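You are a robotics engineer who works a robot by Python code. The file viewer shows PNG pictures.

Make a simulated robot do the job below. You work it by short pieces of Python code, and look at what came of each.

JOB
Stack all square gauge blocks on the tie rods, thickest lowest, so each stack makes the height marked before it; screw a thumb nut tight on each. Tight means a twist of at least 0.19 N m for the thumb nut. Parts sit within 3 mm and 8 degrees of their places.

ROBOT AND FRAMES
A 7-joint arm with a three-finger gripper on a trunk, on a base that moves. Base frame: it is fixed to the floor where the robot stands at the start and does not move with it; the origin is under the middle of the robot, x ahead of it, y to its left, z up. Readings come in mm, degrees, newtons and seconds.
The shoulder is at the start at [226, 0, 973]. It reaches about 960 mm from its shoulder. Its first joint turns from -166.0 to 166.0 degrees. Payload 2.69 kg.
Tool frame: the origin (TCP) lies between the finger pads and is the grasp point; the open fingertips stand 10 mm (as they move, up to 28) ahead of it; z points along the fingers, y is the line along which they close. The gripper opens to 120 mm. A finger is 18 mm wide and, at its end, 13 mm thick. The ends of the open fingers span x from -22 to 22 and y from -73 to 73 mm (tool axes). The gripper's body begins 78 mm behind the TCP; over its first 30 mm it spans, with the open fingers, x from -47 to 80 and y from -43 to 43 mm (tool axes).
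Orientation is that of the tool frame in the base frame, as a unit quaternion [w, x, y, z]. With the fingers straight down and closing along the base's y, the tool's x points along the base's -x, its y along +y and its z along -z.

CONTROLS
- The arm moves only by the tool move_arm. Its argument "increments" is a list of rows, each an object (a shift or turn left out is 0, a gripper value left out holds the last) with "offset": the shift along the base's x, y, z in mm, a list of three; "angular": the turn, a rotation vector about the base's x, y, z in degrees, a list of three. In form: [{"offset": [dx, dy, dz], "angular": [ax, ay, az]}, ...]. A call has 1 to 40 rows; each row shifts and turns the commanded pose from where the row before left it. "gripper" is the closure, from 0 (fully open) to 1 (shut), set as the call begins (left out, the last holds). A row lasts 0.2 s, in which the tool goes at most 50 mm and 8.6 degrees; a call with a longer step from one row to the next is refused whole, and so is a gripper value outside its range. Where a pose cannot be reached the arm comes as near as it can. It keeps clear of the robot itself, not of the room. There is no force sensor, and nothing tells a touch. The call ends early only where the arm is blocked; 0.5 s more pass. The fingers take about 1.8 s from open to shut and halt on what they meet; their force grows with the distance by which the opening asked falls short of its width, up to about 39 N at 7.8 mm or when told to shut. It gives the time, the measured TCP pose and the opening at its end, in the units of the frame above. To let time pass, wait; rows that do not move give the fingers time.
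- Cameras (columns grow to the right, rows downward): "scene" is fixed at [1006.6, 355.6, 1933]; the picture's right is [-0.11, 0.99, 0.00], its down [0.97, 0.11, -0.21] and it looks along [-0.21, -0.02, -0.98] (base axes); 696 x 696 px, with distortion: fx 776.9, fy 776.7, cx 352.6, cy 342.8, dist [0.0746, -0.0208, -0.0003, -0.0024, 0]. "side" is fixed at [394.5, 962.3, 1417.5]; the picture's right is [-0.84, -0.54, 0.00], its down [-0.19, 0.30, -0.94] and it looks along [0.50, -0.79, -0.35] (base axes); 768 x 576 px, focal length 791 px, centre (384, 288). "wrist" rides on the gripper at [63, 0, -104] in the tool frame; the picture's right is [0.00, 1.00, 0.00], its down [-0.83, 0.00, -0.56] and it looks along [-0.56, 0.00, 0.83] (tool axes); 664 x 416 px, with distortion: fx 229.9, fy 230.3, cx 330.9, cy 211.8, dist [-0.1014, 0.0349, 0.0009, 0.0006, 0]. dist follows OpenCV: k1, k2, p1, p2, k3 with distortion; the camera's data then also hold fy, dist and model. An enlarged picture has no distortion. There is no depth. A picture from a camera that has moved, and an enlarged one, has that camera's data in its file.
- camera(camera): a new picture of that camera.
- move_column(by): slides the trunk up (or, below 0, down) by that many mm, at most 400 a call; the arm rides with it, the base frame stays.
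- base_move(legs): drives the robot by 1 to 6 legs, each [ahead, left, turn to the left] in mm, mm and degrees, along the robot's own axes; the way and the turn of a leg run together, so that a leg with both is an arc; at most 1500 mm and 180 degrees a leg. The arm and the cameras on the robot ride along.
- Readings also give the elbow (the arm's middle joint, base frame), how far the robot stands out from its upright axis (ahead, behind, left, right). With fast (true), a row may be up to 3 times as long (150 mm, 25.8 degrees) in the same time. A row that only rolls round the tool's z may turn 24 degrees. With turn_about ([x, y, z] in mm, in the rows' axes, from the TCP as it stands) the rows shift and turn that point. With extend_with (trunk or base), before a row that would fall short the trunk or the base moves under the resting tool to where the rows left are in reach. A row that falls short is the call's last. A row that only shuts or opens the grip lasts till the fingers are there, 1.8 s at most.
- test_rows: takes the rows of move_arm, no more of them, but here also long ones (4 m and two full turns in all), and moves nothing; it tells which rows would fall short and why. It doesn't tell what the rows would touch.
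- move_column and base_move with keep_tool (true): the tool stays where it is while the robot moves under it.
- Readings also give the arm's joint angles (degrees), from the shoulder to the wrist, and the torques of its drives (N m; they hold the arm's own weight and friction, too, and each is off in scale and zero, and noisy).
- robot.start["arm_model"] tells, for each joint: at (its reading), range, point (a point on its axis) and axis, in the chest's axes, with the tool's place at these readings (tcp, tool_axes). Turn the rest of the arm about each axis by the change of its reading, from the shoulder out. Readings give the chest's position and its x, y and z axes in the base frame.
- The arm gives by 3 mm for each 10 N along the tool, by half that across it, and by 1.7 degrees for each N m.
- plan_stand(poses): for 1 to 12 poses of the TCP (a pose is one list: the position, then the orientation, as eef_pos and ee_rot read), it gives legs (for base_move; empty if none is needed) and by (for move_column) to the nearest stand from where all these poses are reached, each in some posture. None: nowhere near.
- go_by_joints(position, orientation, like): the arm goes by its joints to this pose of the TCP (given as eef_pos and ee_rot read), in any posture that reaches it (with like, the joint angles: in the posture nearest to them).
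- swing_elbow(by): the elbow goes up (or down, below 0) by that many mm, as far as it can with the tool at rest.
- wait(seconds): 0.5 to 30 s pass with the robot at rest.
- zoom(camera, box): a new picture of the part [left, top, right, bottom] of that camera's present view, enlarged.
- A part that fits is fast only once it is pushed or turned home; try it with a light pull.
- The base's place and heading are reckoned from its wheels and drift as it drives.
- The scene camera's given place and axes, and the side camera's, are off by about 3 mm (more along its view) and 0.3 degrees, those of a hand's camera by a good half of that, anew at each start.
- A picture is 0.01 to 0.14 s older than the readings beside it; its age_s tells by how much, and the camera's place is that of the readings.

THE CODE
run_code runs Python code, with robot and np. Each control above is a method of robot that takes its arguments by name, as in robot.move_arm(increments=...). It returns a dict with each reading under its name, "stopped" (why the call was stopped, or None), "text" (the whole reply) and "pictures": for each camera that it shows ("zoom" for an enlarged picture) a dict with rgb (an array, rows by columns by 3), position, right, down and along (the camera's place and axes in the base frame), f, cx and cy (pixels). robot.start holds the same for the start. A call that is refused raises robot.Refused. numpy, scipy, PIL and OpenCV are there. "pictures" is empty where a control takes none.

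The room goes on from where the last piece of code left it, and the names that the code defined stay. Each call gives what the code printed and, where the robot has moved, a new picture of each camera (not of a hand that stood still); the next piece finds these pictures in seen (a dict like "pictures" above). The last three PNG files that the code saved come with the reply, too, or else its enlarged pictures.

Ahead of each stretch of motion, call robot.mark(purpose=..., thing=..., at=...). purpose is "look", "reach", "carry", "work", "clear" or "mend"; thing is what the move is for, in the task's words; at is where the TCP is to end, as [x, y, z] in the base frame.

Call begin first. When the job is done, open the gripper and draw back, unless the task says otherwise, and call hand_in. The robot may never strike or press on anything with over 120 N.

Request:
begin()

```text
The code runs in /workdir/runs/start0.
t: 0.0
eef_pos: [561.9, 115.7, 1000.1]
ee_rot: [-0.001, 0.0, 1.0, 0.0]
grip_width: 120.2
joint angles: [44.0, 108.4, -58.0, 115.8, -58.0, 108.4, -97.6]
joint torques: [0.93, 13.13, 7.83, -3.86, -0.01, -0.15, -0.05]
elbow: [487.1, -213.5, 1103.8]
trunk travel left (down, up): [-550.0, 63.0]
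robot x, y, heading: [-0.5, -2.1, 0.0]
stands out: [609.0, 306.0, 306.0, 306.0]
chest position: [125.9, 0.2, 973.1]
chest axes: [[1.0, 0.0, 0.0], [0.0, 1.0, 0.0], [0.0, 0.0, 1.0]]
at 0 s; pictures: scene, wrist, side
```

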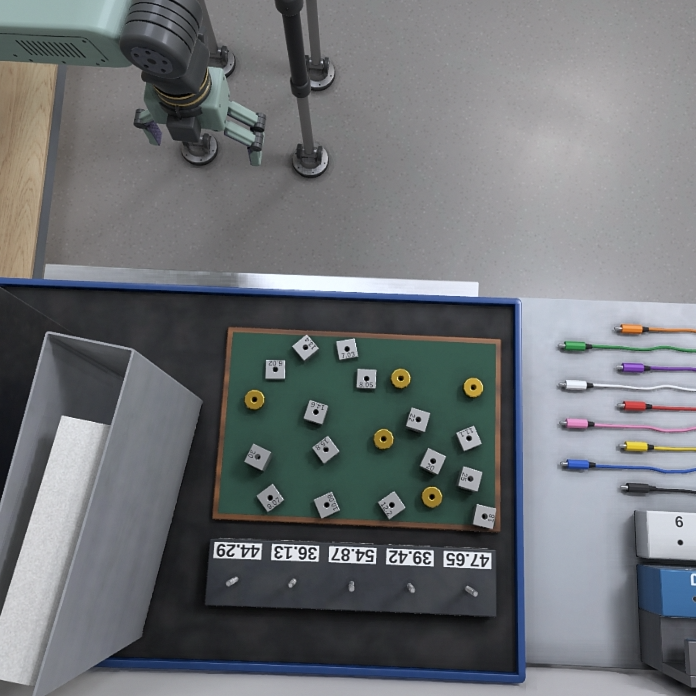

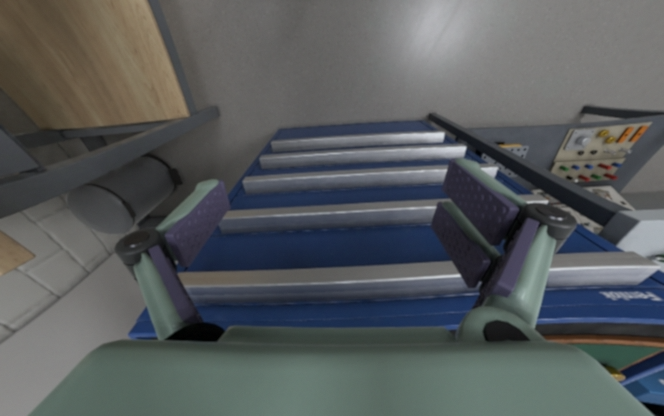

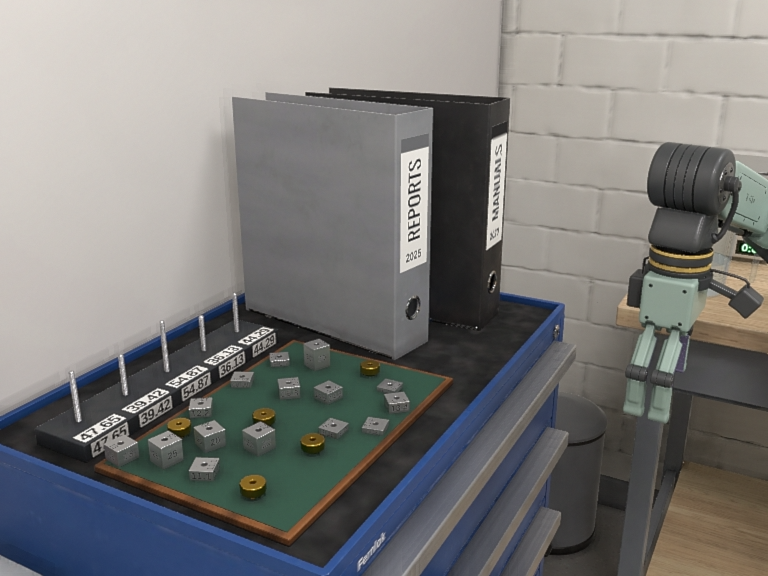

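```python
import json
print(robot.start.keys())
print(robot.start['arm_model'])
print(robot.start['text'])
for k,v in robot.start['pictures'].items():
    print(k, {a:(b if a!='rgb' else b.shape) for a,b in v.items()})
from PIL import Image
Z={}
def zoom(cam,box,name):
    r=robot.zoom(camera=cam,box=box)
    p=r['pictures']['zoom']
    Z[name]=p
    Image.fromarray(p['rgb']).save(name+'.png')
    print(name,{a:(b if a!='rgb' else b.shape) for a,b in p.items()})
    return p
zoom('scene',[200,310,520,630],'s_all');
```

```text
dict_keys(['stopped', 'text', 't', 'eef_pos', 'ee_rot', 'grip_width', 'joint angles', 'joint torques', 'elbow', 'trunk travel left (down, up)', 'robot x, y, heading', 'stands out', 'chest position', 'chest axes', 'pictures', 'arm_model'])
{'at': [44.02, 108.37, -58.01, 115.85, -58.02, 108.36, -97.56], 'range': [[-164.0, 164.0], [-66.0, 124.0], [-147.0, 147.0], [2.0, 147.0], [-164.0, 164.0], [-115.0, 115.0], [-172.0, 172.0]], 'point': [[100.0, 0.0, 100.0], [100.0, 0.0, 0.0], [173.7, -71.2, 34.0], [362.2, -211.8, 131.2], [405.5, -113.2, 185.2], [436.1, 117.1, 262.4], [436.1, 117.1, 192.4]], 'axis': [[0.0, 0.0, -1.0], [-0.6949, -0.7191, 0.0], [0.6824, -0.6595, 0.3151], [-0.5604, -0.1953, 0.8049], [0.1249, 0.9408, 0.3152], [-0.9913, 0.1316, -0.0002], [0.0002, 0.0002, -1.0]], 'slides': [False, False, False, False, False, False, False], 'tcp': [436.1, 117.1, 27.0], 'tool_axes': [[-1.0, 0.0001, -0.0002], [0.0001, 1.0, 0.0002], [0.0002, 0.0002, -1.0]]}
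t: 0.0
eef_pos: [561.9, 115.7, 1000.1]
ee_rot: [-0.001, 0.0, 1.0, 0.0]
grip_width: 120.2
joint angles: [44.0, 108.4, -58.0, 115.8, -58.0, 108.4, -97.6]
joint torques: [0.93, 13.13, 7.83, -3.86, -0.01, -0.15, -0.05]
elbow: [487.1, -213.5, 1103.8]
trunk travel left (down, up): [-550.0, 63.0]
robot x, y, heading: [-0.5, -2.1, 0.0]
stands out: [609.0, 306.0, 306.0, 306.0]
chest position: [125.9, 0.2, 973.1]
chest axes: [[1.0, 0.0, 0.0], [0.0, 1.0, 0.0], [0.0, 0.0, 1.0]]
scene {'position': array([1006.6,  355.6, 1933. ]), 'right': array([-0.1109,  0.9938,  0.    ]), 'down': array([ 0.9718,  0.1084, -0.2092]), 'along': array([-0.2079, -0.0232, -0.9779]), 'f': 776.9, 'cx': 352.6, 'cy': 342.8, 'fy': 776.7, 'dist': array([ 0.0746, -0.0208, -0.0003, -0.0024,  0.    ]), 'model': 'radial', 'age_s': 0.106, 'rgb': (696, 696, 3)}
wrist {'position': array([ 498.1,  116.1, 1103.7]), 'right': array([-4.7e-03,  1.0e+00, -4.0e-04]), 'down': array([0.8316, 0.0042, 0.5554]), 'along': array([ 0.5554,  0.0022, -0.8316]), 'f': 229.9, 'cx': 330.9, 'cy': 211.8, 'fy': 230.3, 'dist': array([-0.1014,  0.0349,  0.0009,  0.0006,  0.    ]), 'model': 'radial', 'age_s': 0.036, 'rgb': (416, 664, 3)}
side {'position': array([ 394.5,  962.3, 1417.5]), 'right': array([-0.8431, -0.5378,  0.    ]), 'down': array([-0.1906,  0.2988, -0.9351]), 'along': array([ 0.5029, -0.7883, -0.3545]), 'f': 791.3, 'cx': 384.0, 'cy': 288.0, 'age_s': 0.08, 'rgb': (576, 768, 3)}
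s_all {'position': array([1006.6,  355.6, 1933. ]), 'right': array([-0.1109,  0.9938,  0.    ]), 'down': array([ 0.9718,  0.1084, -0.2092]), 'along': array([-0.2079, -0.0232, -0.9779]), 'f': 1695.1, 'cx': 331.5, 'cy': 73.1, 'age_s': 0.106, 'rgb': (696, 696, 3)}
at 0 s; pictures: s_all.png
```

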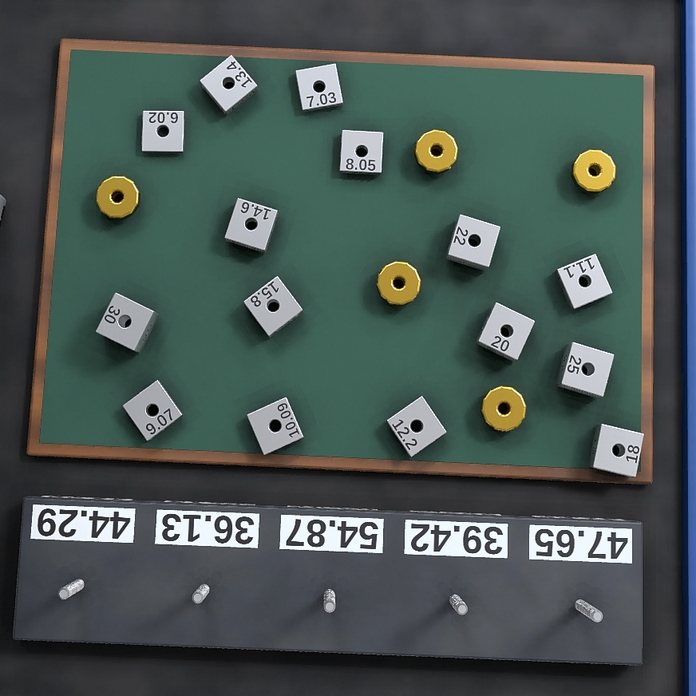

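```python
zoom('scene',[230,320,390,480],'s_a');
zoom('scene',[350,350,510,510],'s_b');
zoom('scene',[230,430,410,540],'s_c');
```

```text
s_a {'position': array([1006.6,  355.6, 1933. ]), 'right': array([-0.1109,  0.9938,  0.    ]), 'down': array([ 0.9718,  0.1084, -0.2092]), 'along': array([-0.2079, -0.0232, -0.9779]), 'f': 3385.9, 'cx': 532.8, 'cy': 99.1, 'age_s': 0.106, 'rgb': (696, 696, 3)}
s_b {'position': array([1006.6,  355.6, 1933. ]), 'right': array([-0.1109,  0.9938,  0.    ]), 'down': array([ 0.9718,  0.1084, -0.2092]), 'along': array([-0.2079, -0.0232, -0.9779]), 'f': 3384.2, 'cx': 11.2, 'cy': -30.9, 'age_s': 0.106, 'rgb': (696, 696, 3)}
s_c {'position': array([1006.6,  355.6, 1933. ]), 'right': array([-0.1109,  0.9938,  0.    ]), 'down': array([ 0.9718,  0.1084, -0.2092]), 'along': array([-0.2079, -0.0232, -0.9779]), 'f': 3011.4, 'cx': 473.4, 'cy': -201.2, 'age_s': 0.106, 'rgb': (696, 696, 3)}
at 0 s; pictures: s_a.png, s_b.png, s_c.png
```

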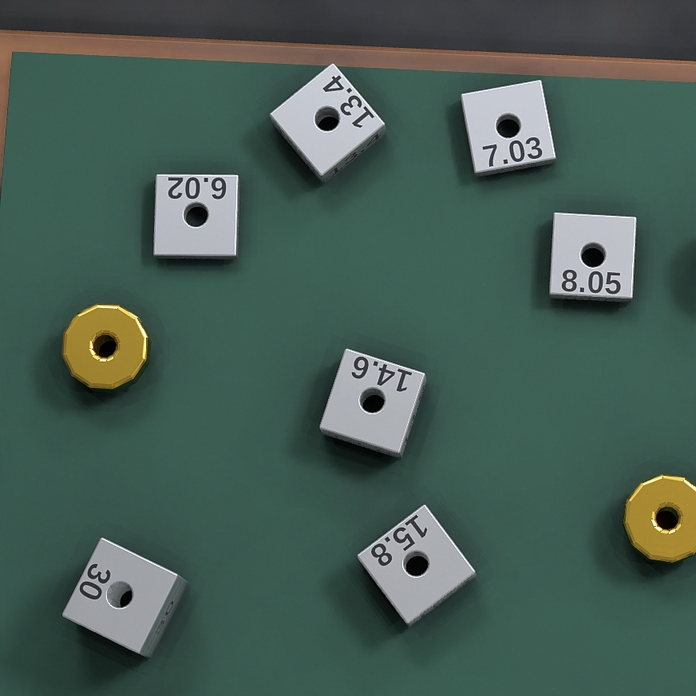

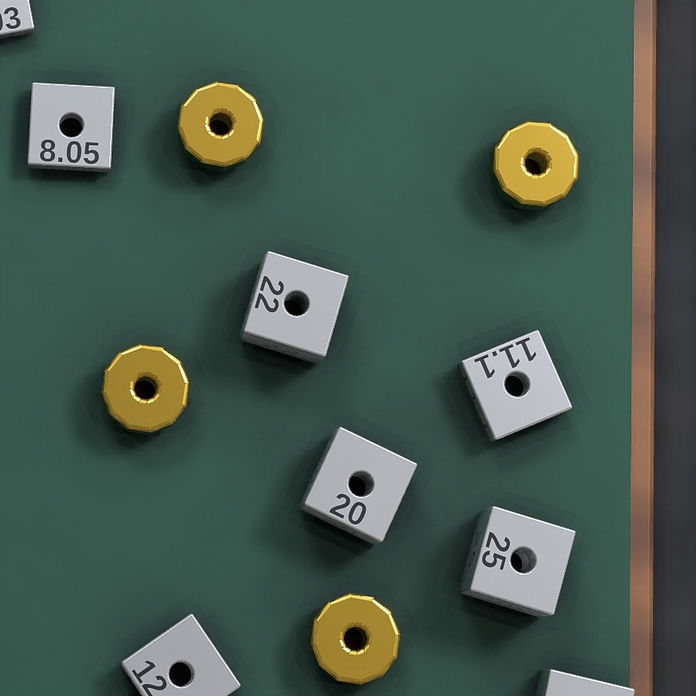

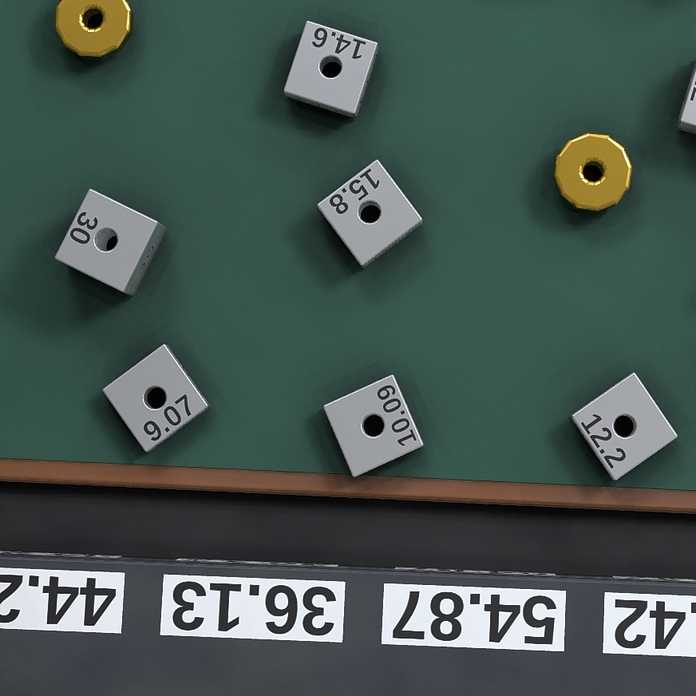

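```python
zoom('side',[20,270,300,480],'d_a');
zoom('side',[90,380,290,530],'d_b');
zoom('side',[230,320,430,470],'d_c');
```

```text
d_a {'position': array([ 394.5,  962.3, 1417.5]), 'right': array([-0.8431, -0.5378,  0.    ]), 'down': array([-0.1906,  0.2988, -0.9351]), 'along': array([ 0.5029, -0.7883, -0.3545]), 'f': 2170.4, 'cx': 998.4, 'cy': 49.4, 'age_s': 0.08, 'rgb': (576, 768, 3)}
d_b {'position': array([ 394.5,  962.3, 1417.5]), 'right': array([-0.8431, -0.5378,  0.    ]), 'down': array([-0.1906,  0.2988, -0.9351]), 'along': array([ 0.5029, -0.7883, -0.3545]), 'f': 3038.5, 'cx': 1129.0, 'cy': -353.3, 'age_s': 0.08, 'rgb': (576, 768, 3)}
d_c {'position': array([ 394.5,  962.3, 1417.5]), 'right': array([-0.8431, -0.5378,  0.    ]), 'down': array([-0.1906,  0.2988, -0.9351]), 'along': array([ 0.5029, -0.7883, -0.3545]), 'f': 3038.5, 'cx': 591.4, 'cy': -122.9, 'age_s': 0.08, 'rgb': (576, 768, 3)}
at 0 s; pictures: d_a.png, d_b.png, d_c.png
```

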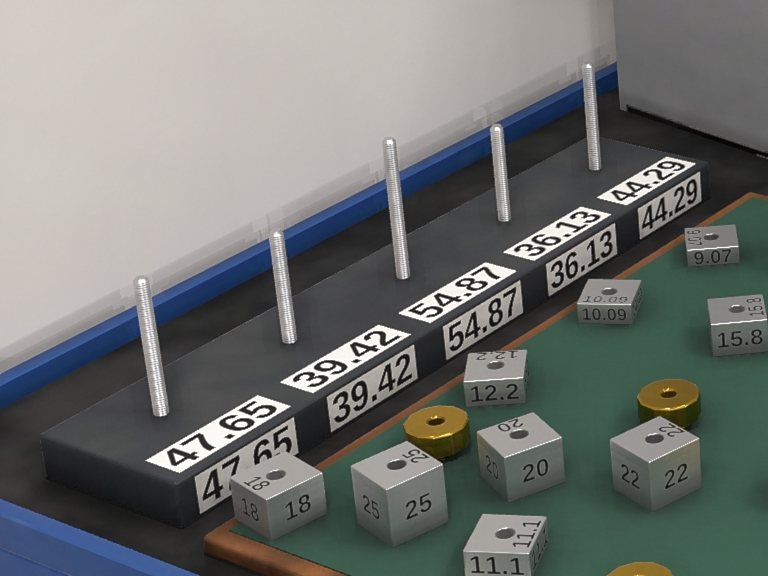

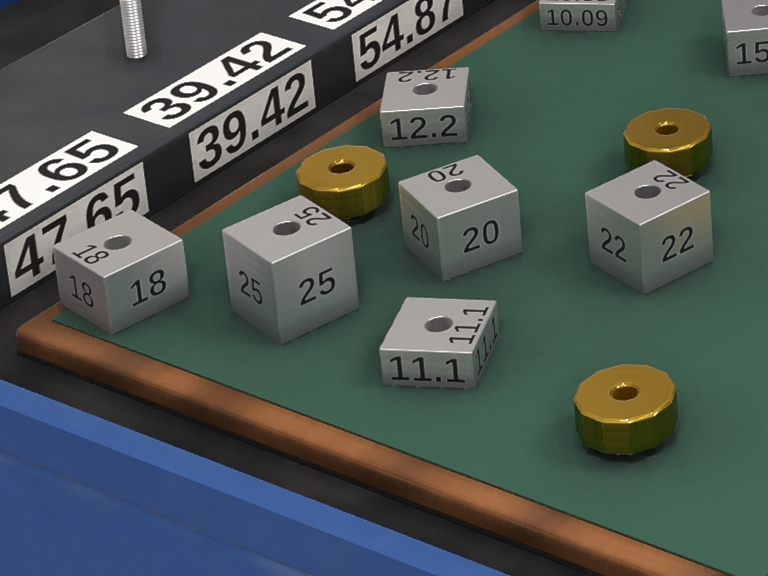

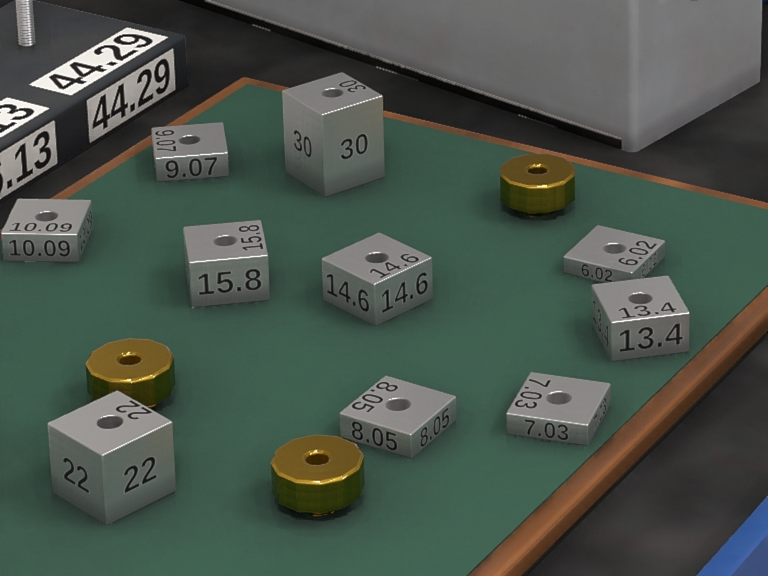

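```python
import itertools, cv2
from scipy.spatial.transform import Rotation as Rot
from scipy.optimize import least_squares
vals=[6.02,7.03,8.05,9.07,10.09,11.1,12.2,13.4,14.6,15.8,18,20,22,25,30]
tg=[44.29,36.13,54.87,39.42,47.65]
opts=[[c for n in range(1,7) for c in itertools.combinations(vals,n) if abs(sum(c)-t)<1e-3] for t in tg]
print(opts)
for combo in itertools.product(*opts):
    s=sum(combo,())
    if len(set(s))==15 and len(s)==15: print('SOL',combo)
def ray(p,uv):
    u,v=uv
    if 'dist' in p:
        K=np.array([[p['f'],0,p['cx']],[0,p.get('fy',p['f']),p['cy']],[0,0,1]])
        x,y=cv2.undistortPointsIter(np.array([[[u,v]]],float),K,np.array(p['dist']),None,None,(3,100,1e-9)).ravel()
    else:
        x,y=(u-p['cx'])/p['f'],(v-p['cy'])/p['f']
    d=x*p['right']+y*p['down']+p['along']
    return np.array(p['position'],float),d/np.linalg.norm(d)
def proj(p,X):
    X=np.atleast_2d(X)-p['position']
    c=np.stack([X@p['right'],X@p['down'],X@p['along']],1)
    x,y=c[:,0]/c[:,2],c[:,1]/c[:,2]
    if 'dist' in p:
        k1,k2,p1,p2,k3=p['dist']; r2=x*x+y*y
        s=1+k1*r2+k2*r2*r2+k3*r2**3
        x,y=x*s+2*p1*x*y+p2*(r2+2*x*x), y*s+p1*(r2+2*y*y)+2*p2*x*y
    return np.stack([p['f']*x+p['cx'],p.get('fy',p['f'])*y+p['cy']],1)
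def tri(*obs):
    A=np.zeros((3,3));b=np.zeros(3);rs=[]
    for p,uv in obs:
        o,d=ray(p,uv);M=np.eye(3)-np.outer(d,d);A+=M;b+=M@o;rs.append((o,M))
    X=np.linalg.solve(A,b)
    return X,[round(float(np.linalg.norm(M@(X-o))),2) for o,M in rs]
def onz(p,uv,z):
    o,d=ray(p,uv);return o+d*(z-o[2])/d[2]
np.set_printoptions(precision=2,suppress=True,linewidth=160)
L={30:(('s_a',(119,595)),('d_c',(333,92))),14.6:(('s_a',(372,401)),('d_c',(377,257))),15.8:(('s_a',(416,564)),('d_c',(225,240))),
6.02:(('s_a',(196,214)),('d_c',(614,248))),13.4:(('s_a',(327,119)),('d_c',(640,298))),7.03:(('s_a',(508,125)),('d_c',(559,398))),8.05:(('s_a',(593,255)),('d_c',(398,404))),
22:(('s_b',(296,303)),('d_b',(647,191))),20:(('s_b',(361,483)),('d_b',(457,185))),25:(('s_b',(523,560)),('d_b',(286,228))),11.1:(('s_b',(517,384)),('d_b',(439,324))),
12.2:(('s_c',(624,426)),('d_b',(425,89))),10.09:(('s_c',(373,425)),('d_c',(46,216))),9.07:(('s_c',(155,397)),('d_c',(189,140))),18:(('s_all',(619,450)),('d_b',(117,242)))}
for k,(a,b) in L.items():
    X,e=tri((Z[a[0]],a[1]),(Z[b[0]],b[1]));print(k,X,e,'mat',round(X[2]-k,2))
for a,b in [(('s_a',(105,346)),('d_c',(537,169))),(('s_b',(220,123)),('d_c',(317,458))),(('s_b',(536,163)),('d_b',(625,392))),(('s_b',(145,388)),('d_b',(667,129))),(('s_b',(355,638)),('d_b',(342,167)))]:
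    print('nut',*tri((Z[a[0]],a[1]),(Z[b[0]],b[1])))
for a,b in [((64,594),(588,65)),((197,598),(497,125)),((330,607),(390,139)),((462,610),(277,233)),((597,617),(142,278))]:
    print('rod',*tri((Z['s_all'],a),(Z['d_a'],b)))
for a,b in [((79,584),(595,168)),((205,588),(504,219)),((329,594),(403,277)),((454,598),(290,341)),((580,603),(161,413))]:
    print('rodbase',*tri((Z['s_all'],a),(Z['d_a'],b)))
zoom('side',[55,360,135,435],'r1');zoom('side',[220,460,290,510],'n1');zoom('side',[600,280,760,440],'g1');
```

```text
[[(10.09, 12.2, 22), (6.02, 9.07, 13.4, 15.8)], [(7.03, 11.1, 18)], [(9.07, 15.8, 30), (6.02, 8.05, 15.8, 25)], [(6.02, 13.4, 20)], [(8.05, 14.6, 25), (6.02, 7.03, 14.6, 20)]]
SOL ((10.09, 12.2, 22), (7.03, 11.1, 18), (9.07, 15.8, 30), (6.02, 13.4, 20), (8.05, 14.6, 25))
30 [958.61 236.12 994.38] [0.56, 0.56] mat 964.38
14.6 [895.87 297.74 978.38] [0.49, 0.49] mat 963.78
15.8 [940.31 315.82 979.74] [0.82, 0.82] mat 963.94
6.02 [846.55 240.01 969.8 ] [0.27, 0.27] mat 963.78
13.4 [815.83 274.64 976.99] [0.08, 0.08] mat 963.59
7.03 [810.62 326.66 970.26] [0.33, 0.33] mat 963.23
8.05 [846.23 355.43 971.36] [0.55, 0.55] mat 963.31
22 [892.31 423.92 985.49] [1.2, 1.2] mat 963.49
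20 [940.2  447.01 983.62] [1.6, 1.6] mat 963.62
25 [956.59 492.92 988.36] [1.8, 1.8] mat 963.36
11.1 [906.92 489.08 974.11] [1.41, 1.41] mat 963.01
12.2 [997.28 402.69 975.63] [1.5, 1.5] mat 963.43
10.09 [1005.54  324.79  973.96] [1.31, 1.31] mat 963.87
9.07 [1004.41  255.8   972.99] [1.04, 1.04] mat 963.92
18 [998.02 514.56 981.53] [2.02, 2.02] mat 963.53
nut [888.53 220.34 978.06] [0.28, 0.28]
nut [842.12 397.83 977.04] [0.84, 0.84]
nut [843.75 488.9  976.61] [1.16, 1.16]
nut [919.79 384.45 977.2 ] [1.09, 1.09]
nut [982.31 449.82 977.3 ] [1.64, 1.64]
rod [1100.96  229.31 1031.05] [0.97, 0.97]
rod [1096.25  296.79 1023.91] [1.25, 1.25]
rod [1091.27  365.08 1042.47] [1.21, 1.21]
rod [1087.    432.93 1025.3 ] [1.49, 1.49]
rod [1082.17  500.86 1034.56] [1.85, 1.85]
rodbase [1100.93  229.1   975.58] [1.34, 1.34]
rodbase [1095.61  297.61  975.91] [1.71, 1.71]
rodbase [1091.49  364.99  974.89] [1.95, 1.95]
rodbase [1086.27  432.93  974.86] [2.36, 2.36]
rodbase [1081.4   501.3   975.06] [2.67, 2.67]
r1 {'position': array([ 394.5,  962.3, 1417.5]), 'right': array([-0.84, -0.54,  0.  ]), 'down': array([-0.19,  0.3 , -0.94]), 'along': array([ 0.5 , -0.79, -0.35]), 'f': 6077.0, 'cx': 2603.5, 'cy': -553.0, 'age_s': 0.08, 'rgb': (576, 768, 3)}
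n1 {'position': array([ 394.5,  962.3, 1417.5]), 'right': array([-0.84, -0.54,  0.  ]), 'down': array([-0.19,  0.3 , -0.94]), 'along': array([ 0.5 , -0.79, -0.35]), 'f': 8681.4, 'cx': 1799.3, 'cy': -1873.4, 'age_s': 0.08, 'rgb': (576, 768, 3)}
g1 {'position': array([ 394.5,  962.3, 1417.5]), 'right': array([-0.84, -0.54,  0.  ]), 'down': array([-0.19,  0.3 , -0.94]), 'along': array([ 0.5 , -0.79, -0.35]), 'f': 2848.6, 'cx': -614.4, 'cy': 28.8, 'age_s': 0.08, 'rgb': (576, 768, 3)}
at 0 s; pictures: r1.png, n1.png, g1.png
```

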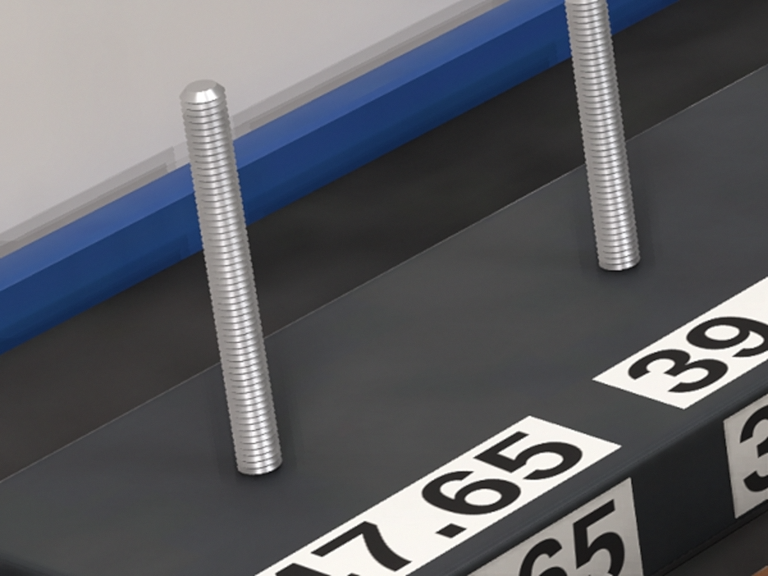

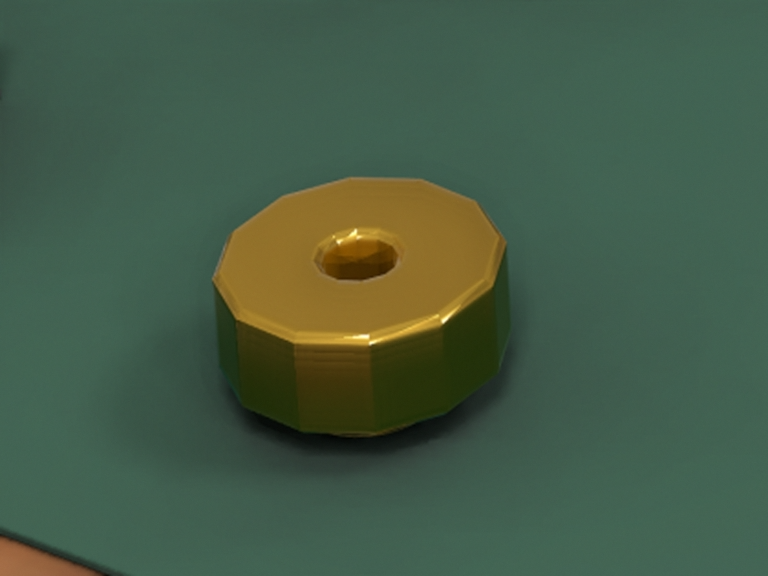

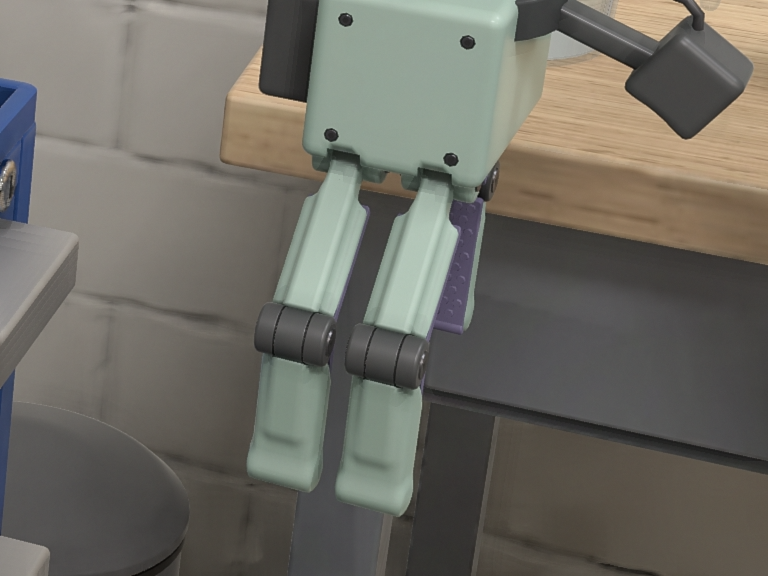

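```python
S0=robot.start['pictures']['scene'];D0=robot.start['pictures']['side']
for n,a,b in [('binder top spine near',(133,349),(397,114)),('binder top spine far',(47,333),(432,108)),('binder bot spine',(202,402),(394,358)),('binder bot far',(142,637),(246,311)),('tray corner',(521,298),(325,572))]:
    print(n,*tri((S0,a),(D0,b)))
for uv in [(521,298),(0,280),(525,681),(100,664),(400,680),(400,695)]:
    print(uv,onz(S0,uv,962))
for uv in [(478,283),(46,265)]:
    print(uv,onz(S0,uv,900))
for uv in [(57,65),(33,277)]:
    print(uv,onz(S0,uv,750),onz(S0,uv,900))
for uv in [(14,639),(642,663),(24,497),(643,521)]:
    print(uv,onz(Z['s_all'],uv,975.5))
zoom('scene',[0,0,348,348],'t1');zoom('scene',[0,300,396,696],'t2');zoom('scene',[300,300,696,696],'t3');
```

```text
binder top spine near [ 892.88  153.72 1277.7 ] [0.73, 0.73]
binder top spine far [ 887.03   79.07 1276.38] [0.53, 0.53]
binder bot spine [895.68 152.35 956.67] [0.23, 0.23]
binder bot far [1178.22  126.64  952.88] [1.07, 1.07]
tray corner [719.26 542.05 965.89] [1.06, 1.06]
(521, 298) [717.29 542.11 962.  ]
(0, 280) [ 768.54 -124.21  962.  ]
(525, 681) [1174.67  574.92  962.  ]
(100, 664) [1209.07   85.61  962.  ]
(400, 680) [1190.35  431.63  962.  ]
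(400, 695) [1206.07  433.16  962.  ]
(478, 283) [683.89 493.82 900.  ]
(46, 265) [725.2  -98.23 900.  ]
(57, 65) [ 343.19 -208.42  750.  ] [ 427.31 -136.9   900.  ]
(33, 277) [ 705.95 -180.17  750.  ] [ 744.07 -112.23  900.  ]
(14, 639) [1132.08  197.36  975.5 ]
(642, 663) [1106.82  534.73  975.5 ]
(24, 497) [1057.94  191.68  975.5 ]
(643, 521) [1033.01  529.89  975.5 ]
t1 {'position': array([1006.6,  355.6, 1933. ]), 'right': array([-0.11,  0.99,  0.  ]), 'down': array([ 0.97,  0.11, -0.21]), 'along': array([-0.21, -0.02, -0.98]), 'f': 1574.7, 'cx': 703.4, 'cy': 685.4, 'age_s': 0.106, 'rgb': (696, 696, 3)}
t2 {'position': array([1006.6,  355.6, 1933. ]), 'right': array([-0.11,  0.99,  0.  ]), 'down': array([ 0.97,  0.11, -0.21]), 'along': array([-0.21, -0.02, -0.98]), 'f': 1381.8, 'cx': 617.4, 'cy': 76.0, 'age_s': 0.106, 'rgb': (696, 696, 3)}
t3 {'position': array([1006.6,  355.6, 1933. ]), 'right': array([-0.11,  0.99,  0.  ]), 'down': array([ 0.97,  0.11, -0.21]), 'along': array([-0.21, -0.02, -0.98]), 'f': 1378.0, 'cx': 93.1, 'cy': 76.9, 'age_s': 0.106, 'rgb': (696, 696, 3)}
at 0 s; pictures: t1.png, t2.png, t3.png
```

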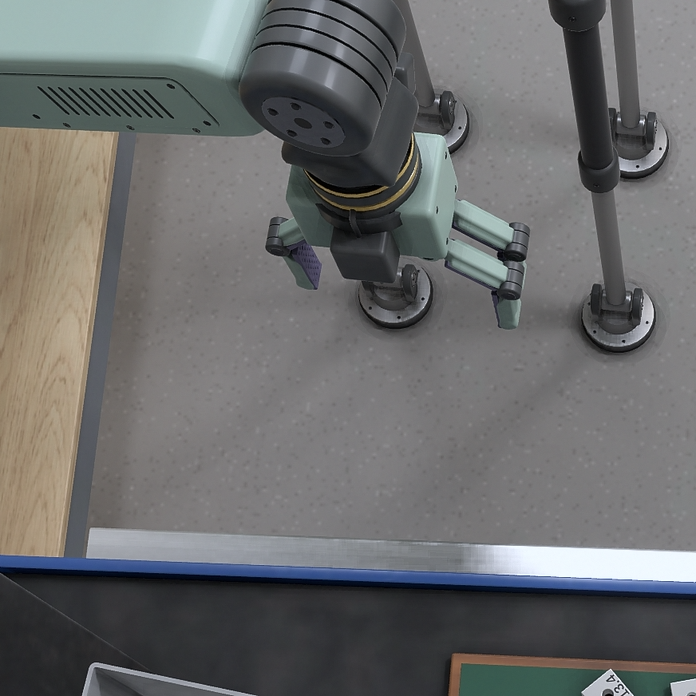

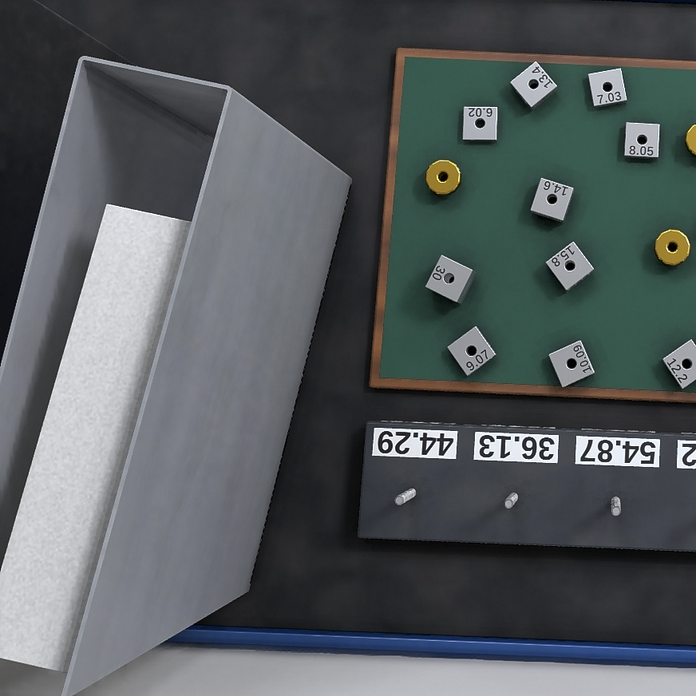

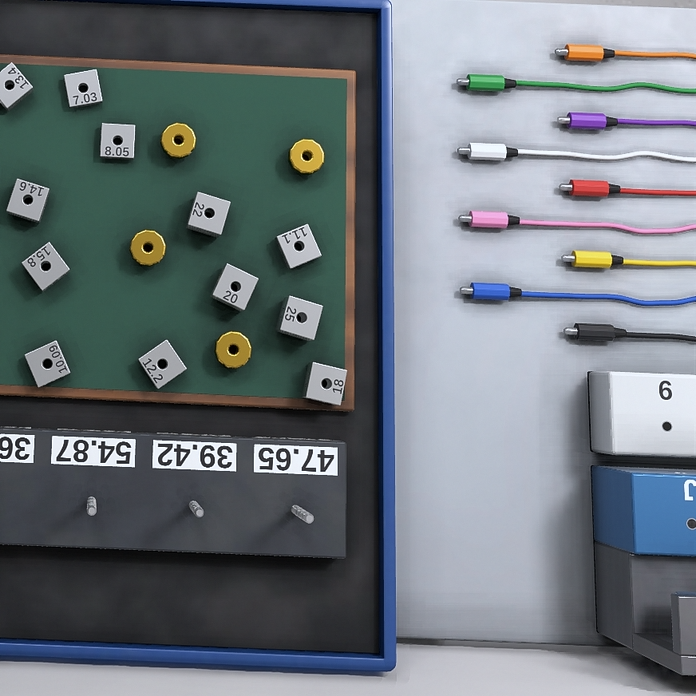

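```python
from scipy.ndimage import map_coordinates, gaussian_filter
def zq(cam,box):
    return robot.zoom(camera=cam,box=[int(round(b)) for b in box])['pictures']['zoom']
def zat(cam,base,X,half=None):
    uv=proj(base,X)[0]; H,W=base['rgb'].shape[:2]
    hw=half or W/12; hh=hw*H/W
    u=np.clip(uv[0],hw,W-hw);v=np.clip(uv[1],hh,H-hh)
    return zq(cam,[u-hw,v-hh,u+hw,v+hh])
B0={}
for k,(a,b) in L.items():
    B0[k]=onz(Z[a[0]],a[1],963.6+k)
N0=[onz(Z[a],uv,977.2) for a,uv in [('s_a',(105,346)),('s_b',(220,123)),('s_b',(536,163)),('s_b',(145,388)),('s_b',(355,638))]]
R0=[onz(Z['s_all'],uv,975.3+t+12) for uv,t in zip([(64,594),(197,598),(330,607),(462,610),(597,617)],tg)]
ZS={};ZD={}
for k,X in list(B0.items())+[('n%d'%i,X) for i,X in enumerate(N0)]+[('r%d'%i,X-[0,0,20]) for i,X in enumerate(R0)]:
    ZS[k]=zat('scene',S0,X);ZD[k]=zat('side',D0,X)
def crop(p,X,h,scale=1):
    u,v=proj(p,X)[0]
    M=np.array([[scale,0,-(u-h)*scale],[0,scale,-(v-h)*scale]],float)
    return cv2.warpAffine(p['rgb'],M,(int(2*h*scale),int(2*h*scale)),flags=cv2.INTER_CUBIC)
def save(im,name): Image.fromarray(np.ascontiguousarray(im)).save(name+'.png')
save(np.vstack([np.hstack([crop(ZS['r%d'%i],R0[i]-[0,0,25],70,2) for i in range(5)]),np.hstack([crop(ZD['r%d'%i],R0[i],35,4) for i in range(5)]),np.hstack([crop(ZS['n%d'%i],N0[i],70,2) for i in range(5)])]),'m1')
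for uv,z in [((487,104),1277),((474,330),956),((510,98),1277),((501,316),956)]: print(onz(D0,uv,z))
# hand camera extent
for uv in [(752,68),(688,138),(680,24),(625,85),(262,92),(305,152),(478,190)]:
    o,d=ray(Z['g1'],uv);X=o+d*(115.7-o[1])/d[1];print(uv,X-np.array(robot.start['eef_pos']))
```

```text
[ 842.95   11.25 1277.  ]
[847.73  10.36 956.  ]
[ 842.49  -59.98 1277.  ]
[836.84 -58.42 956.  ]
(752, 68) [-89.52   0.   118.97]
(688, 138) [-76.24   0.    94.28]
(680, 24) [-68.97   0.   128.21]
(625, 85) [-57.19   0.   106.76]
(262, 92) [46.49  0.   81.98]
(305, 152) [31.14  0.   65.06]
(478, 190) [-21.23   0.    64.59]
at 0 s; pictures: m1.png
```

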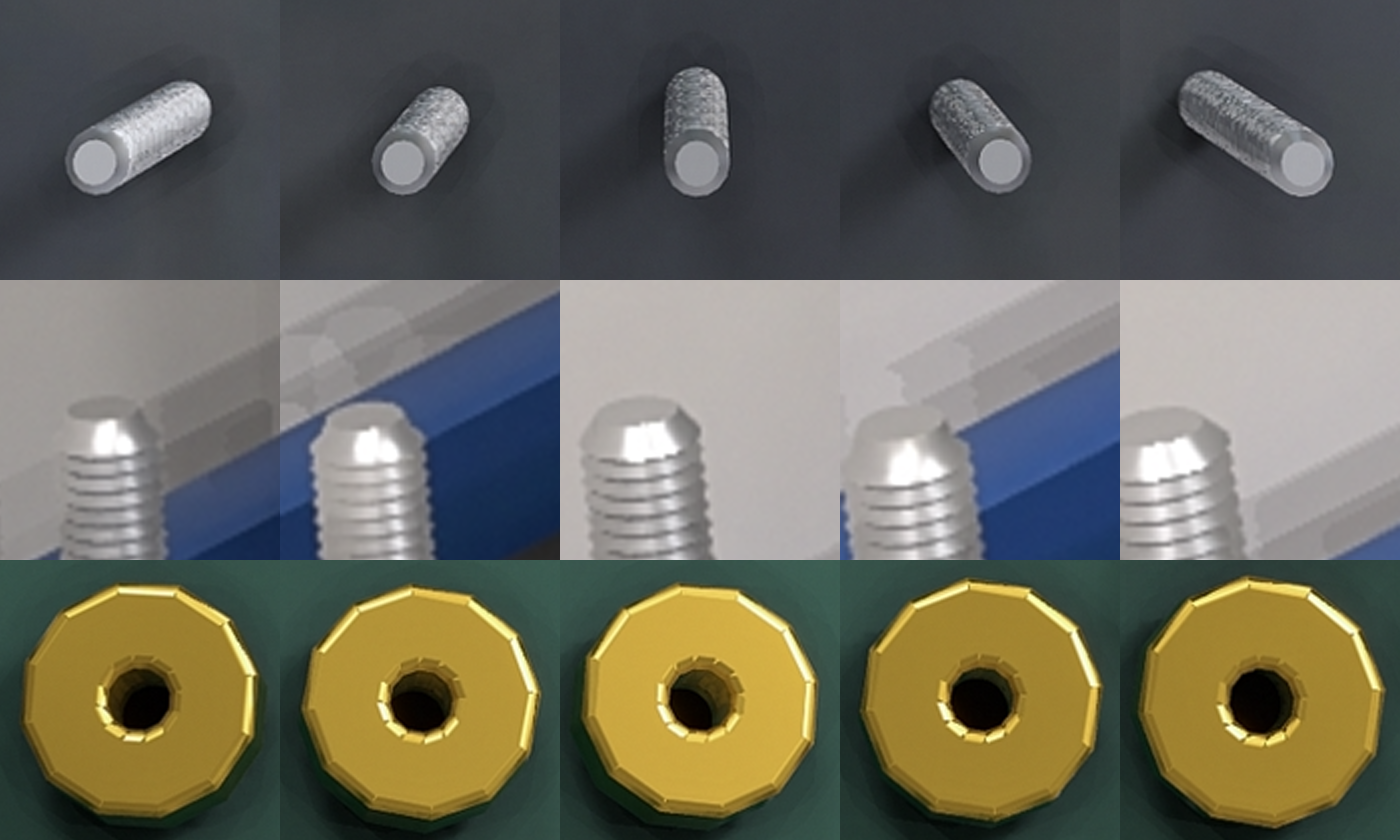

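```python
def gray(p):
    if 'g' not in p: p['g']=gaussian_filter(p['rgb'].astype(float).mean(2),0.8)
    return p['g']
def edge_search(g,uv,n,rng,pol):
    # pol=+1: intensity falls along n ; -1 rises; 0 either
    s=np.arange(-rng,rng+.01,0.25)
    P=uv[:,None,:]+s[None,:,None]*n[:,None,:]
    I=map_coordinates(g,[P[...,1],P[...,0]],order=1,mode='nearest')
    d=-np.gradient(I,axis=1)*4
    d=np.abs(d) if pol==0 else d*pol
    d=gaussian_filter(d,(0,2))
    j=d.argmax(1)
    return uv+s[j][:,None]*n, d.max(1)
def sq_pts(c,yaw,a,Rm=np.eye(3),n=14,sides=range(4)):
    P=[];N=[]
    for k in sides:
        t=np.radians(yaw+90*k);e=np.array([np.cos(t),np.sin(t),0]);f=np.array([-e[1],e[0],0])
        for s in np.linspace(-.85,.85,n):
            P.append(c+Rm@(e*a/2+f*s*a/2));N.append(Rm@f)
    return np.array(P),np.array(N)
def ci_pts(c,r,Rm=np.eye(3),n=40):
    t=np.linspace(0,2*np.pi,n,endpoint=False)
    e=np.stack([np.cos(t),np.sin(t),0*t],1);f=np.stack([-np.sin(t),np.cos(t),0*t],1)
    return c+r*e@Rm.T, f@Rm.T
def normals(p,P,T,c):
    uv=proj(p,P);t=proj(p,P+.1*T)-uv;n=np.stack([t[:,1],-t[:,0]],1);n/=np.linalg.norm(n,axis=1)[:,None]
    n*=np.sign(((uv-proj(p,c))*n).sum(1))[:,None]
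    return uv,n
def fit_circle(p,c,r,pol,rngs=(8,4,2),Rm=np.eye(3),fixr=False,g=None):
    c=np.array(c,float);g=gray(p) if g is None else g
    for rng in rngs:
        P,T=ci_pts(c,r,Rm);uv,n=normals(p,P,T,c);q,w=edge_search(g,uv,n,rng,pol)
        w=np.clip(w/np.median(np.abs(w)),0,1)
        f=lambda x:w*((proj(p,ci_pts(c+Rm@[x[0],x[1],0],r+(0 if fixr else x[2]),Rm)[0])-q)*n).sum(1)
        s=least_squares(f,np.zeros(3),loss='cauchy',f_scale=.5);c=c+Rm@[s.x[0],s.x[1],0];r+=0 if fixr else s.x[2]
    return c,r,np.median(np.abs(s.fun))
def fit_square(p,c,yaw=None,a=24.1,rngs=(6,3,2),Rm=np.eye(3),sides=range(4)):
    c=np.array(c,float);g=gray(p)
    if yaw is None:
        sc=[]
        for y in range(-45,45):
            P,T=sq_pts(c,y,a,Rm);uv,n=normals(p,P,T,c);sc.append(edge_search(g,uv,n,2,1)[1].sum())
        yaw=float(np.argmax(sc)-45)
    for rng in rngs:
        P,T=sq_pts(c,yaw,a,Rm,sides=sides);uv,n=normals(p,P,T,c);q,w=edge_search(g,uv,n,rng,1)
        f=lambda x:((proj(p,sq_pts(c+Rm@[x[0],x[1],0],yaw+x[2],a+x[3],Rm,sides=sides)[0])-q)*n).sum(1)
        s=least_squares(f,np.zeros(4),loss='cauchy',f_scale=.5);c=c+Rm@[s.x[0],s.x[1],0];yaw+=s.x[2];a+=s.x[3]
    return c,yaw,a,np.median(np.abs(s.fun))
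BS={};BD={};YAW={}
for k,X in B0.items():
    c,r,e=fit_circle(ZS[k],X,3.5,-1)
    c2,yaw,a,e2=fit_square(ZS[k],c)
    Xd=onz(Z[L[k][1][0]],L[k][1][1],X[2])
    cd,rd,ed=fit_circle(ZD[k],Xd,3.5,-1,rngs=(4,3,2))
    BS[k]=c;YAW[k]=yaw;BD[k]=cd
    print(k,c,round(r,2),round(e,2),'|',c2-c,round(yaw,1),round(a,2),round(e2,2),'|',cd-c,round(rd,2),round(ed,2))
RS=[]
for i in range(5):
    c,r,e=fit_circle(ZS['r%d'%i],R0[i],2.1,1,rngs=(4,3,2));RS.append(c);print('rod',c,r,e)
RS=np.array(RS);print(np.diff(RS,axis=0),np.degrees(np.arctan2(RS[0,0]-RS[4,0],RS[4,1]-RS[0,1])))
```

```text
30 [957.87 235.67 993.6 ] 3.55 0.19 | [0.16 0.1  0.  ] -19.4 23.85 0.06 | [1.95 0.11 0.  ] 3.42 0.24
14.6 [895.2 297.4 978.2] 3.49 0.18 | [ 0.03 -0.02  0.  ] -11.3 23.76 0.02 | [1.03 0.75 0.  ] 3.44 0.24
15.8 [939.46 315.13 979.4 ] 3.46 0.19 | [ 0.13 -0.02  0.  ] 43.5 23.91 0.24 | [1.47 1.08 0.  ] 3.42 0.24
6.02 [846.35 239.66 969.62] 3.53 0.16 | [0.08 0.03 0.  ] 5.9 23.73 0.01 | [0.35 0.28 0.  ] 3.46 0.25
13.4 [815.47 274.47 977.  ] 3.6 0.16 | [0.08 0.11 0.  ] -43.5 23.55 0.25 | [0.28 0.3  0.  ] 3.47 0.24
7.03 [810.51 326.49 970.63] 3.59 0.16 | [ 0.19 -0.05  0.  ] 16.9 23.78 0.21 | [0.07 0.93 0.  ] 3.45 0.25
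8.05 [845.68 354.98 971.65] 3.54 0.2 | [ 0.11 -0.04  0.  ] 3.1 23.75 0.02 | [0.5  1.39 0.  ] 3.44 0.29
22 [891.4  423.21 985.6 ] 3.53 0.16 | [ 0.08 -0.02  0.  ] -10.9 23.71 0.01 | [1.32 1.9  0.  ] 3.45 0.23
20 [939.24 445.9  983.6 ] 3.52 0.19 | [ 0.06 -0.04  0.  ] -19.6 23.79 0.02 | [1.79 2.22 0.  ] 3.46 0.27
25 [955.28 491.59 988.6 ] 3.56 0.22 | [ 0.09 -0.08  0.  ] -10.6 23.74 0.04 | [2.21 2.72 0.  ] 3.44 0.24
11.1 [905.86 487.95 974.7 ] 3.58 0.19 | [ 0.25 -0.08  0.  ] 28.6 23.89 0.23 | [1.41 2.88 0.  ] 3.46 0.28
12.2 [996.25 401.52 975.8 ] 3.23 0.31 | [0.02 0.13 0.  ] 40.6 23.99 0.25 | [1.99 2.33 0.  ] 3.44 0.28
10.09 [1004.66  323.98  973.69] 3.29 0.23 | [ 0.03 -0.1   0.  ] 30.5 23.94 0.01 | [1.98 1.28 0.  ] 3.45 0.25
9.07 [1003.78  254.96  972.67] 3.43 0.1 | [0.06 0.09 0.  ] 42.9 23.9 0.08 | [1.79 0.91 0.  ] 3.4 0.24
18 [996.83 512.77 981.6 ] 3.5 0.16 | [ 0.36 -0.12  0.  ] -6.8 23.75 0.19 | [2.45 3.19 0.  ] 3.45 0.25
rod [1100.48  228.55 1031.59] 2.422491884150412 0.35950062066818966
rod [1095.23  296.06 1023.43] 1.9692552371417396 0.0
rod [1090.61  364.22 1042.17] 2.4109301398345337 0.5246914273586404
rod [1085.91  431.64 1026.72] 2.356137032311559 0.4270439970757913
rod [1080.94  499.78 1034.95] 2.3634659019744175 0.4531495274740336
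[[ -5.26  67.51  -8.16]
 [ -4.62  68.16  18.74]
 [ -4.7   67.42 -15.45]
 [ -4.97  68.14   8.23]] 4.122198726638318
at 0 s; pictures: none, as the robot has not moved
```

```python
def flat_centroid(p,X,tol=6,up=4,h=30):
    u,v=proj(p,X)[0];im=crop(p,X,h,up).astype(float).mean(2);im=gaussian_filter(im,2)
    c=im.shape[0]//2;ref=np.median(im[c-6:c+7,c-6:c+7])
    from scipy.ndimage import label,binary_fill_holes,binary_opening
    m=binary_opening(np.abs(im-ref)<tol,iterations=6);lb,_=label(m);m=binary_fill_holes(lb==lb[c,c])
    yy,xx=np.nonzero(m);return np.array([u-h+xx.mean()/up,v-h+yy.mean()/up]),np.sqrt(m.sum()/np.pi)/up
for i in range(5):
    uv,r=flat_centroid(ZS['r%d'%i],RS[i],tol=10);RS[i]=onz(ZS['r%d'%i],uv,RS[i][2]);print(RS[i],r)
print(np.diff(RS,axis=0))
AM=robot.start['arm_model']
AX=np.array(AM['axis']);PT=np.array(AM['point']);Q0=np.array(AM['at']);RNG=np.array(AM['range'])
def fk(q):
    R=np.eye(3);t=np.zeros(3);pts=[]
    for i in range(7):
        pts.append(R@PT[i]+t)
        Ri=Rot.from_rotvec(AX[i]/np.linalg.norm(AX[i])*np.radians(q[i]-Q0[i])).as_matrix()
        t=t+R@(PT[i]-Ri@PT[i]);R=R@Ri
    return R@np.array(AM['tcp'])+t,R@np.array(AM['tool_axes']).T,np.array(pts)
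def Rdown(yaw):
    return Rot.from_euler('z',yaw,degrees=True).as_matrix()@np.diag([-1.,1,-1])
def quat(R):
    x,y,z,w=Rot.from_matrix(R).as_quat();return [w,x,y,z]
def Rq(q): return Rot.from_quat([q[1],q[2],q[3],q[0]]).as_matrix()
def ik(p,R,q2,qi):
    def f(x):
        q=np.insert(x,1,q2);a,b,_=fk(q);return np.r_[a-p,300*Rot.from_matrix(b@R.T).as_rotvec()]
    s=least_squares(f,np.delete(qi,1));return np.insert(s.x,1,q2),np.abs(s.fun).max()
for sh in [(540,450),(560,500),(560,420)]:
    ch=np.array([sh[0]-100,sh[1],1036.])
    print('shoulder',sh)
    for n,P in [('r1hi',[1101,229,1075]),('r1lo',[1101,229,1000]),('r3hi',[1091,364,1090]),('r5',[1081,500,1075]),('30',[958,236,1000]),('9.07',[1004,255,990]),('13.4',[815,274,990]),('n',[843,488,990]),('n_hi',[843,488,1060])]:
        out=''
        for q2 in (105,114,123):
            q,e=ik(np.array(P)-ch,Rdown(4),q2,np.array([20,q2,-58,80,-58,100,-90.]))
            _,_,pts=fk(q);el=pts[3]+ch;w=pts[5]+ch
            out+=' | %s e%.0f el%s'%(np.round(q).astype(int),e,np.round(el).astype(int))
        print(n,out)
poses=[list(P)+quat(Rdown(4)) for P in [[1101,229,1075],[1101,229,1000],[1091,364,1090],[1081,500,1075],[958,236,1000],[815,274,990],[843,488,990]]]
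print(robot.plan_stand(poses=poses)['text'])
```

```text
[1100.07  228.23 1031.59] 10.467009312639568
[1095.22  296.07 1023.43] 10.389746876227449
[1090.26  363.88 1042.17] 10.756655782714622
[1085.41  431.65 1026.72] 10.49168897346524
[1080.57  499.47 1034.95] 10.739071218590771
[[ -4.85  67.84  -8.16]
 [ -4.96  67.81  18.74]
 [ -4.85  67.76 -15.45]
 [ -4.84  67.82   8.23]]
shoulder (540, 450)
r1hi  | [  51  105  -66   59  -89  118 -173] e0 el[ 782  203 1143] | [  54  114  -82   59  -73  108 -175] e0 el[ 762  207 1187] | [  54  123  -99   59  -57  100 -179] e0 el[ 749  225 1228]
r1lo  | [  57  105  -79   68  -80  105 -170] e0 el[ 757  178 1135] | [  58  114  -93   68  -67   96 -173] e0 el[ 746  190 1181] | [  56  123 -107   68  -53   89 -177] e0 el[ 740  214 1224]
r3hi  | [  44  105  -63   71  -83  120 -153] e0 el[ 807  232 1144] | [  48  114  -76   71  -71  110 -155] e0 el[ 783  231 1190] | [  49  123  -88   71  -59  102 -159] e0 el[ 763  244 1233]
r5  | [  34  105  -66   77  -80  117 -136] e0 el[ 843  285 1143] | [  37  114  -77   77  -69  108 -138] e0 el[ 820  281 1190] | [  39  123  -87   77  -58   99 -143] e0 el[ 797  290 1233]
30  | [  80  105  -72  102  -71  104 -158] e0 el[ 631  116 1140] | [  83  114  -79  102  -64   95 -162] e0 el[ 615  131 1189] | [  84  123  -86  102  -57   87 -166] e0 el[ 606  155 1234]
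9.07  | [  73  105  -76   95  -73  102 -158] e0 el[ 676  131 1138] | [  74  114  -83   95  -65   94 -161] e0 el[ 662  144 1186] | [  75  123  -91   95  -57   86 -165] e0 el[ 653  167 1231]
13.4  | [ 101  105  -63  128  -61  100 -151] e0 el[ 505  107 1144] | [ 106  114  -67  128  -57   92 -156] e0 el[ 485  130 1195] | [ 110  123  -70  128  -52   84 -161] e0 el[ 472  161 1242]
n  | [  63  105  -61  132  -59  100 -109] e0 el[ 721  157 1145] | [  68  114  -64  132  -55   91 -115] e0 el[ 689  162 1196] | [  73  123  -67  132  -51   84 -121] e0 el[ 657  178 1244]
n_hi  | [  59  105  -52  124  -54  110 -107] e0 el[ 742  173 1150] | [  66  114  -56  124  -50  102 -114] e0 el[ 699  170 1201] | [  72  123  -58  124  -46   94 -121] e0 el[ 657  181 1248]
shoulder (560, 500)
r1hi  | [  56  105  -66   58  -89  118 -179] e0 el[ 781  234 1143] | [  58  114  -83   58  -73  108 -180] e0 el[ 761  240 1187] | [  58  123  -99   58  -57  100 -184] e0 el[ 750  259 1227]
r1lo  | [  62  105  -80   68  -80  105 -175] e0 el[ 754  211 1135] | [  62  114  -93   68  -67   96 -178] e0 el[ 743  224 1181] | [  61  123 -107   68  -53   89 -183] e0 el[ 740  248 1223]
r3hi  | [  51  105  -63   73  -82  119 -156] e0 el[ 799  251 1145] | [  55  114  -75   73  -70  110 -159] e0 el[ 774  253 1191] | [  57  123  -87   73  -59  102 -163] e0 el[ 755  268 1234]
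r5  | [  42  105  -65   82  -77  116 -138] e0 el[ 836  293 1144] | [  46  114  -75   82  -67  107 -141] e0 el[ 811  291 1191] | [  48  123  -84   82  -58   99 -145] e0 el[ 788  302 1235]
30  | [  86  105  -73  100  -72  104 -166] e0 el[ 618  158 1139] | [  88  114  -80  100  -65   95 -169] e0 el[ 605  175 1188] | [  89  123  -87  100  -57   87 -174] e0 el[ 598  200 1234]
9.07  | [  78  105  -76   94  -74  103 -164] e0 el[ 664  169 1138] | [  80  114  -84   94  -66   94 -167] e0 el[ 652  184 1186] | [  80  123  -92   94  -57   86 -172] e0 el[ 645  208 1231]
13.4  | [ 109  105  -65  126  -63  101 -161] e0 el[ 480  164 1144] | [ 113  114  -68  126  -58   92 -166] e0 el[ 465  189 1194] | [ 117  123  -71  126  -53   84 -171] e0 el[ 458  221 1242]
n  | [  75  105  -59  135  -57  100 -117] e0 el[ 677  176 1147] | [  81  114  -62  135  -54   91 -123] e0 el[ 644  187 1198] | [  86  123  -63  135  -49   83 -129] e0 el[ 613  210 1245]
n_hi  | [  70  105  -50  127  -52  110 -114] e0 el[ 702  188 1151] | [  78  114  -53  127  -48  101 -122] e0 el[ 656  193 1202] | [  85  123  -55  127  -43   93 -130] e0 el[ 613  213 1249]
shoulder (560, 420)
r1hi  | [  54  105  -66   68  -84  117 -165] e0 el[ 788  160 1143] | [  57  114  -79   68  -71  108 -168] e0 el[ 767  165 1188] | [  58  123  -92   68  -58  100 -172] e0 el[ 751  183 1231]
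r1lo  | [  60  105  -78   77  -78  105 -163] e0 el[ 765  139 1136] | [  61  114  -89   77  -67   96 -166] e0 el[ 752  151 1183] | [  60  123 -101   77  -56   88 -171] e0 el[ 744  173 1227]
r3hi  | [  45  105  -63   77  -80  119 -146] e0 el[ 825  199 1145] | [  49  114  -74   77  -69  110 -149] e0 el[ 799  198 1191] | [  51  123  -84   77  -58  102 -153] e0 el[ 777  210 1235]
r5  | [  33  105  -65   81  -78  116 -130] e0 el[ 867  261 1144] | [  36  114  -75   81  -68  107 -133] e0 el[ 843  256 1191] | [  38  123  -85   81  -58   99 -137] e0 el[ 818  263 1235]
30  | [  82  105  -70  108  -69  103 -153] e0 el[ 644   84 1141] | [  84  114  -76  108  -63   95 -157] e0 el[ 626  100 1190] | [  86  123  -82  108  -56   87 -161] e0 el[ 614  124 1236]
9.07  | [  74  105  -74  102  -72  102 -152] e0 el[ 690   98 1139] | [  76  114  -81  102  -65   94 -155] e0 el[ 674  112 1188] | [  77  123  -88  102  -57   86 -160] e0 el[ 663  135 1233]
13.4  | [ 101  105  -60  133  -58  100 -145] e0 el[ 522   78 1146] | [ 107  114  -63  133  -55   91 -151] e0 el[ 498  102 1197] | [ 112  123  -65  133  -50   83 -157] e0 el[ 482  135 1245]
n  | [  58  105  -60  134  -58  100 -102] e0 el[ 766  144 1146] | [  64  114  -63  134  -54   91 -108] e0 el[ 731  145 1197] | [  69  123  -65  134  -50   83 -114] e0 el[ 696  158 1245]
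n_hi  | [ 53 105 -50 126 -53 110 -99] e0 el[ 785  161 1151] | [  61  114  -54  126  -49  101 -107] e0 el[ 741  154 1201] | [  68  123  -56  126  -44   93 -114] e0 el[ 696  161 1249]
legs: [[375.0, 300.0, 0.0]]
by: 0.0
at 0 s; pictures: scene, wrist, side
```

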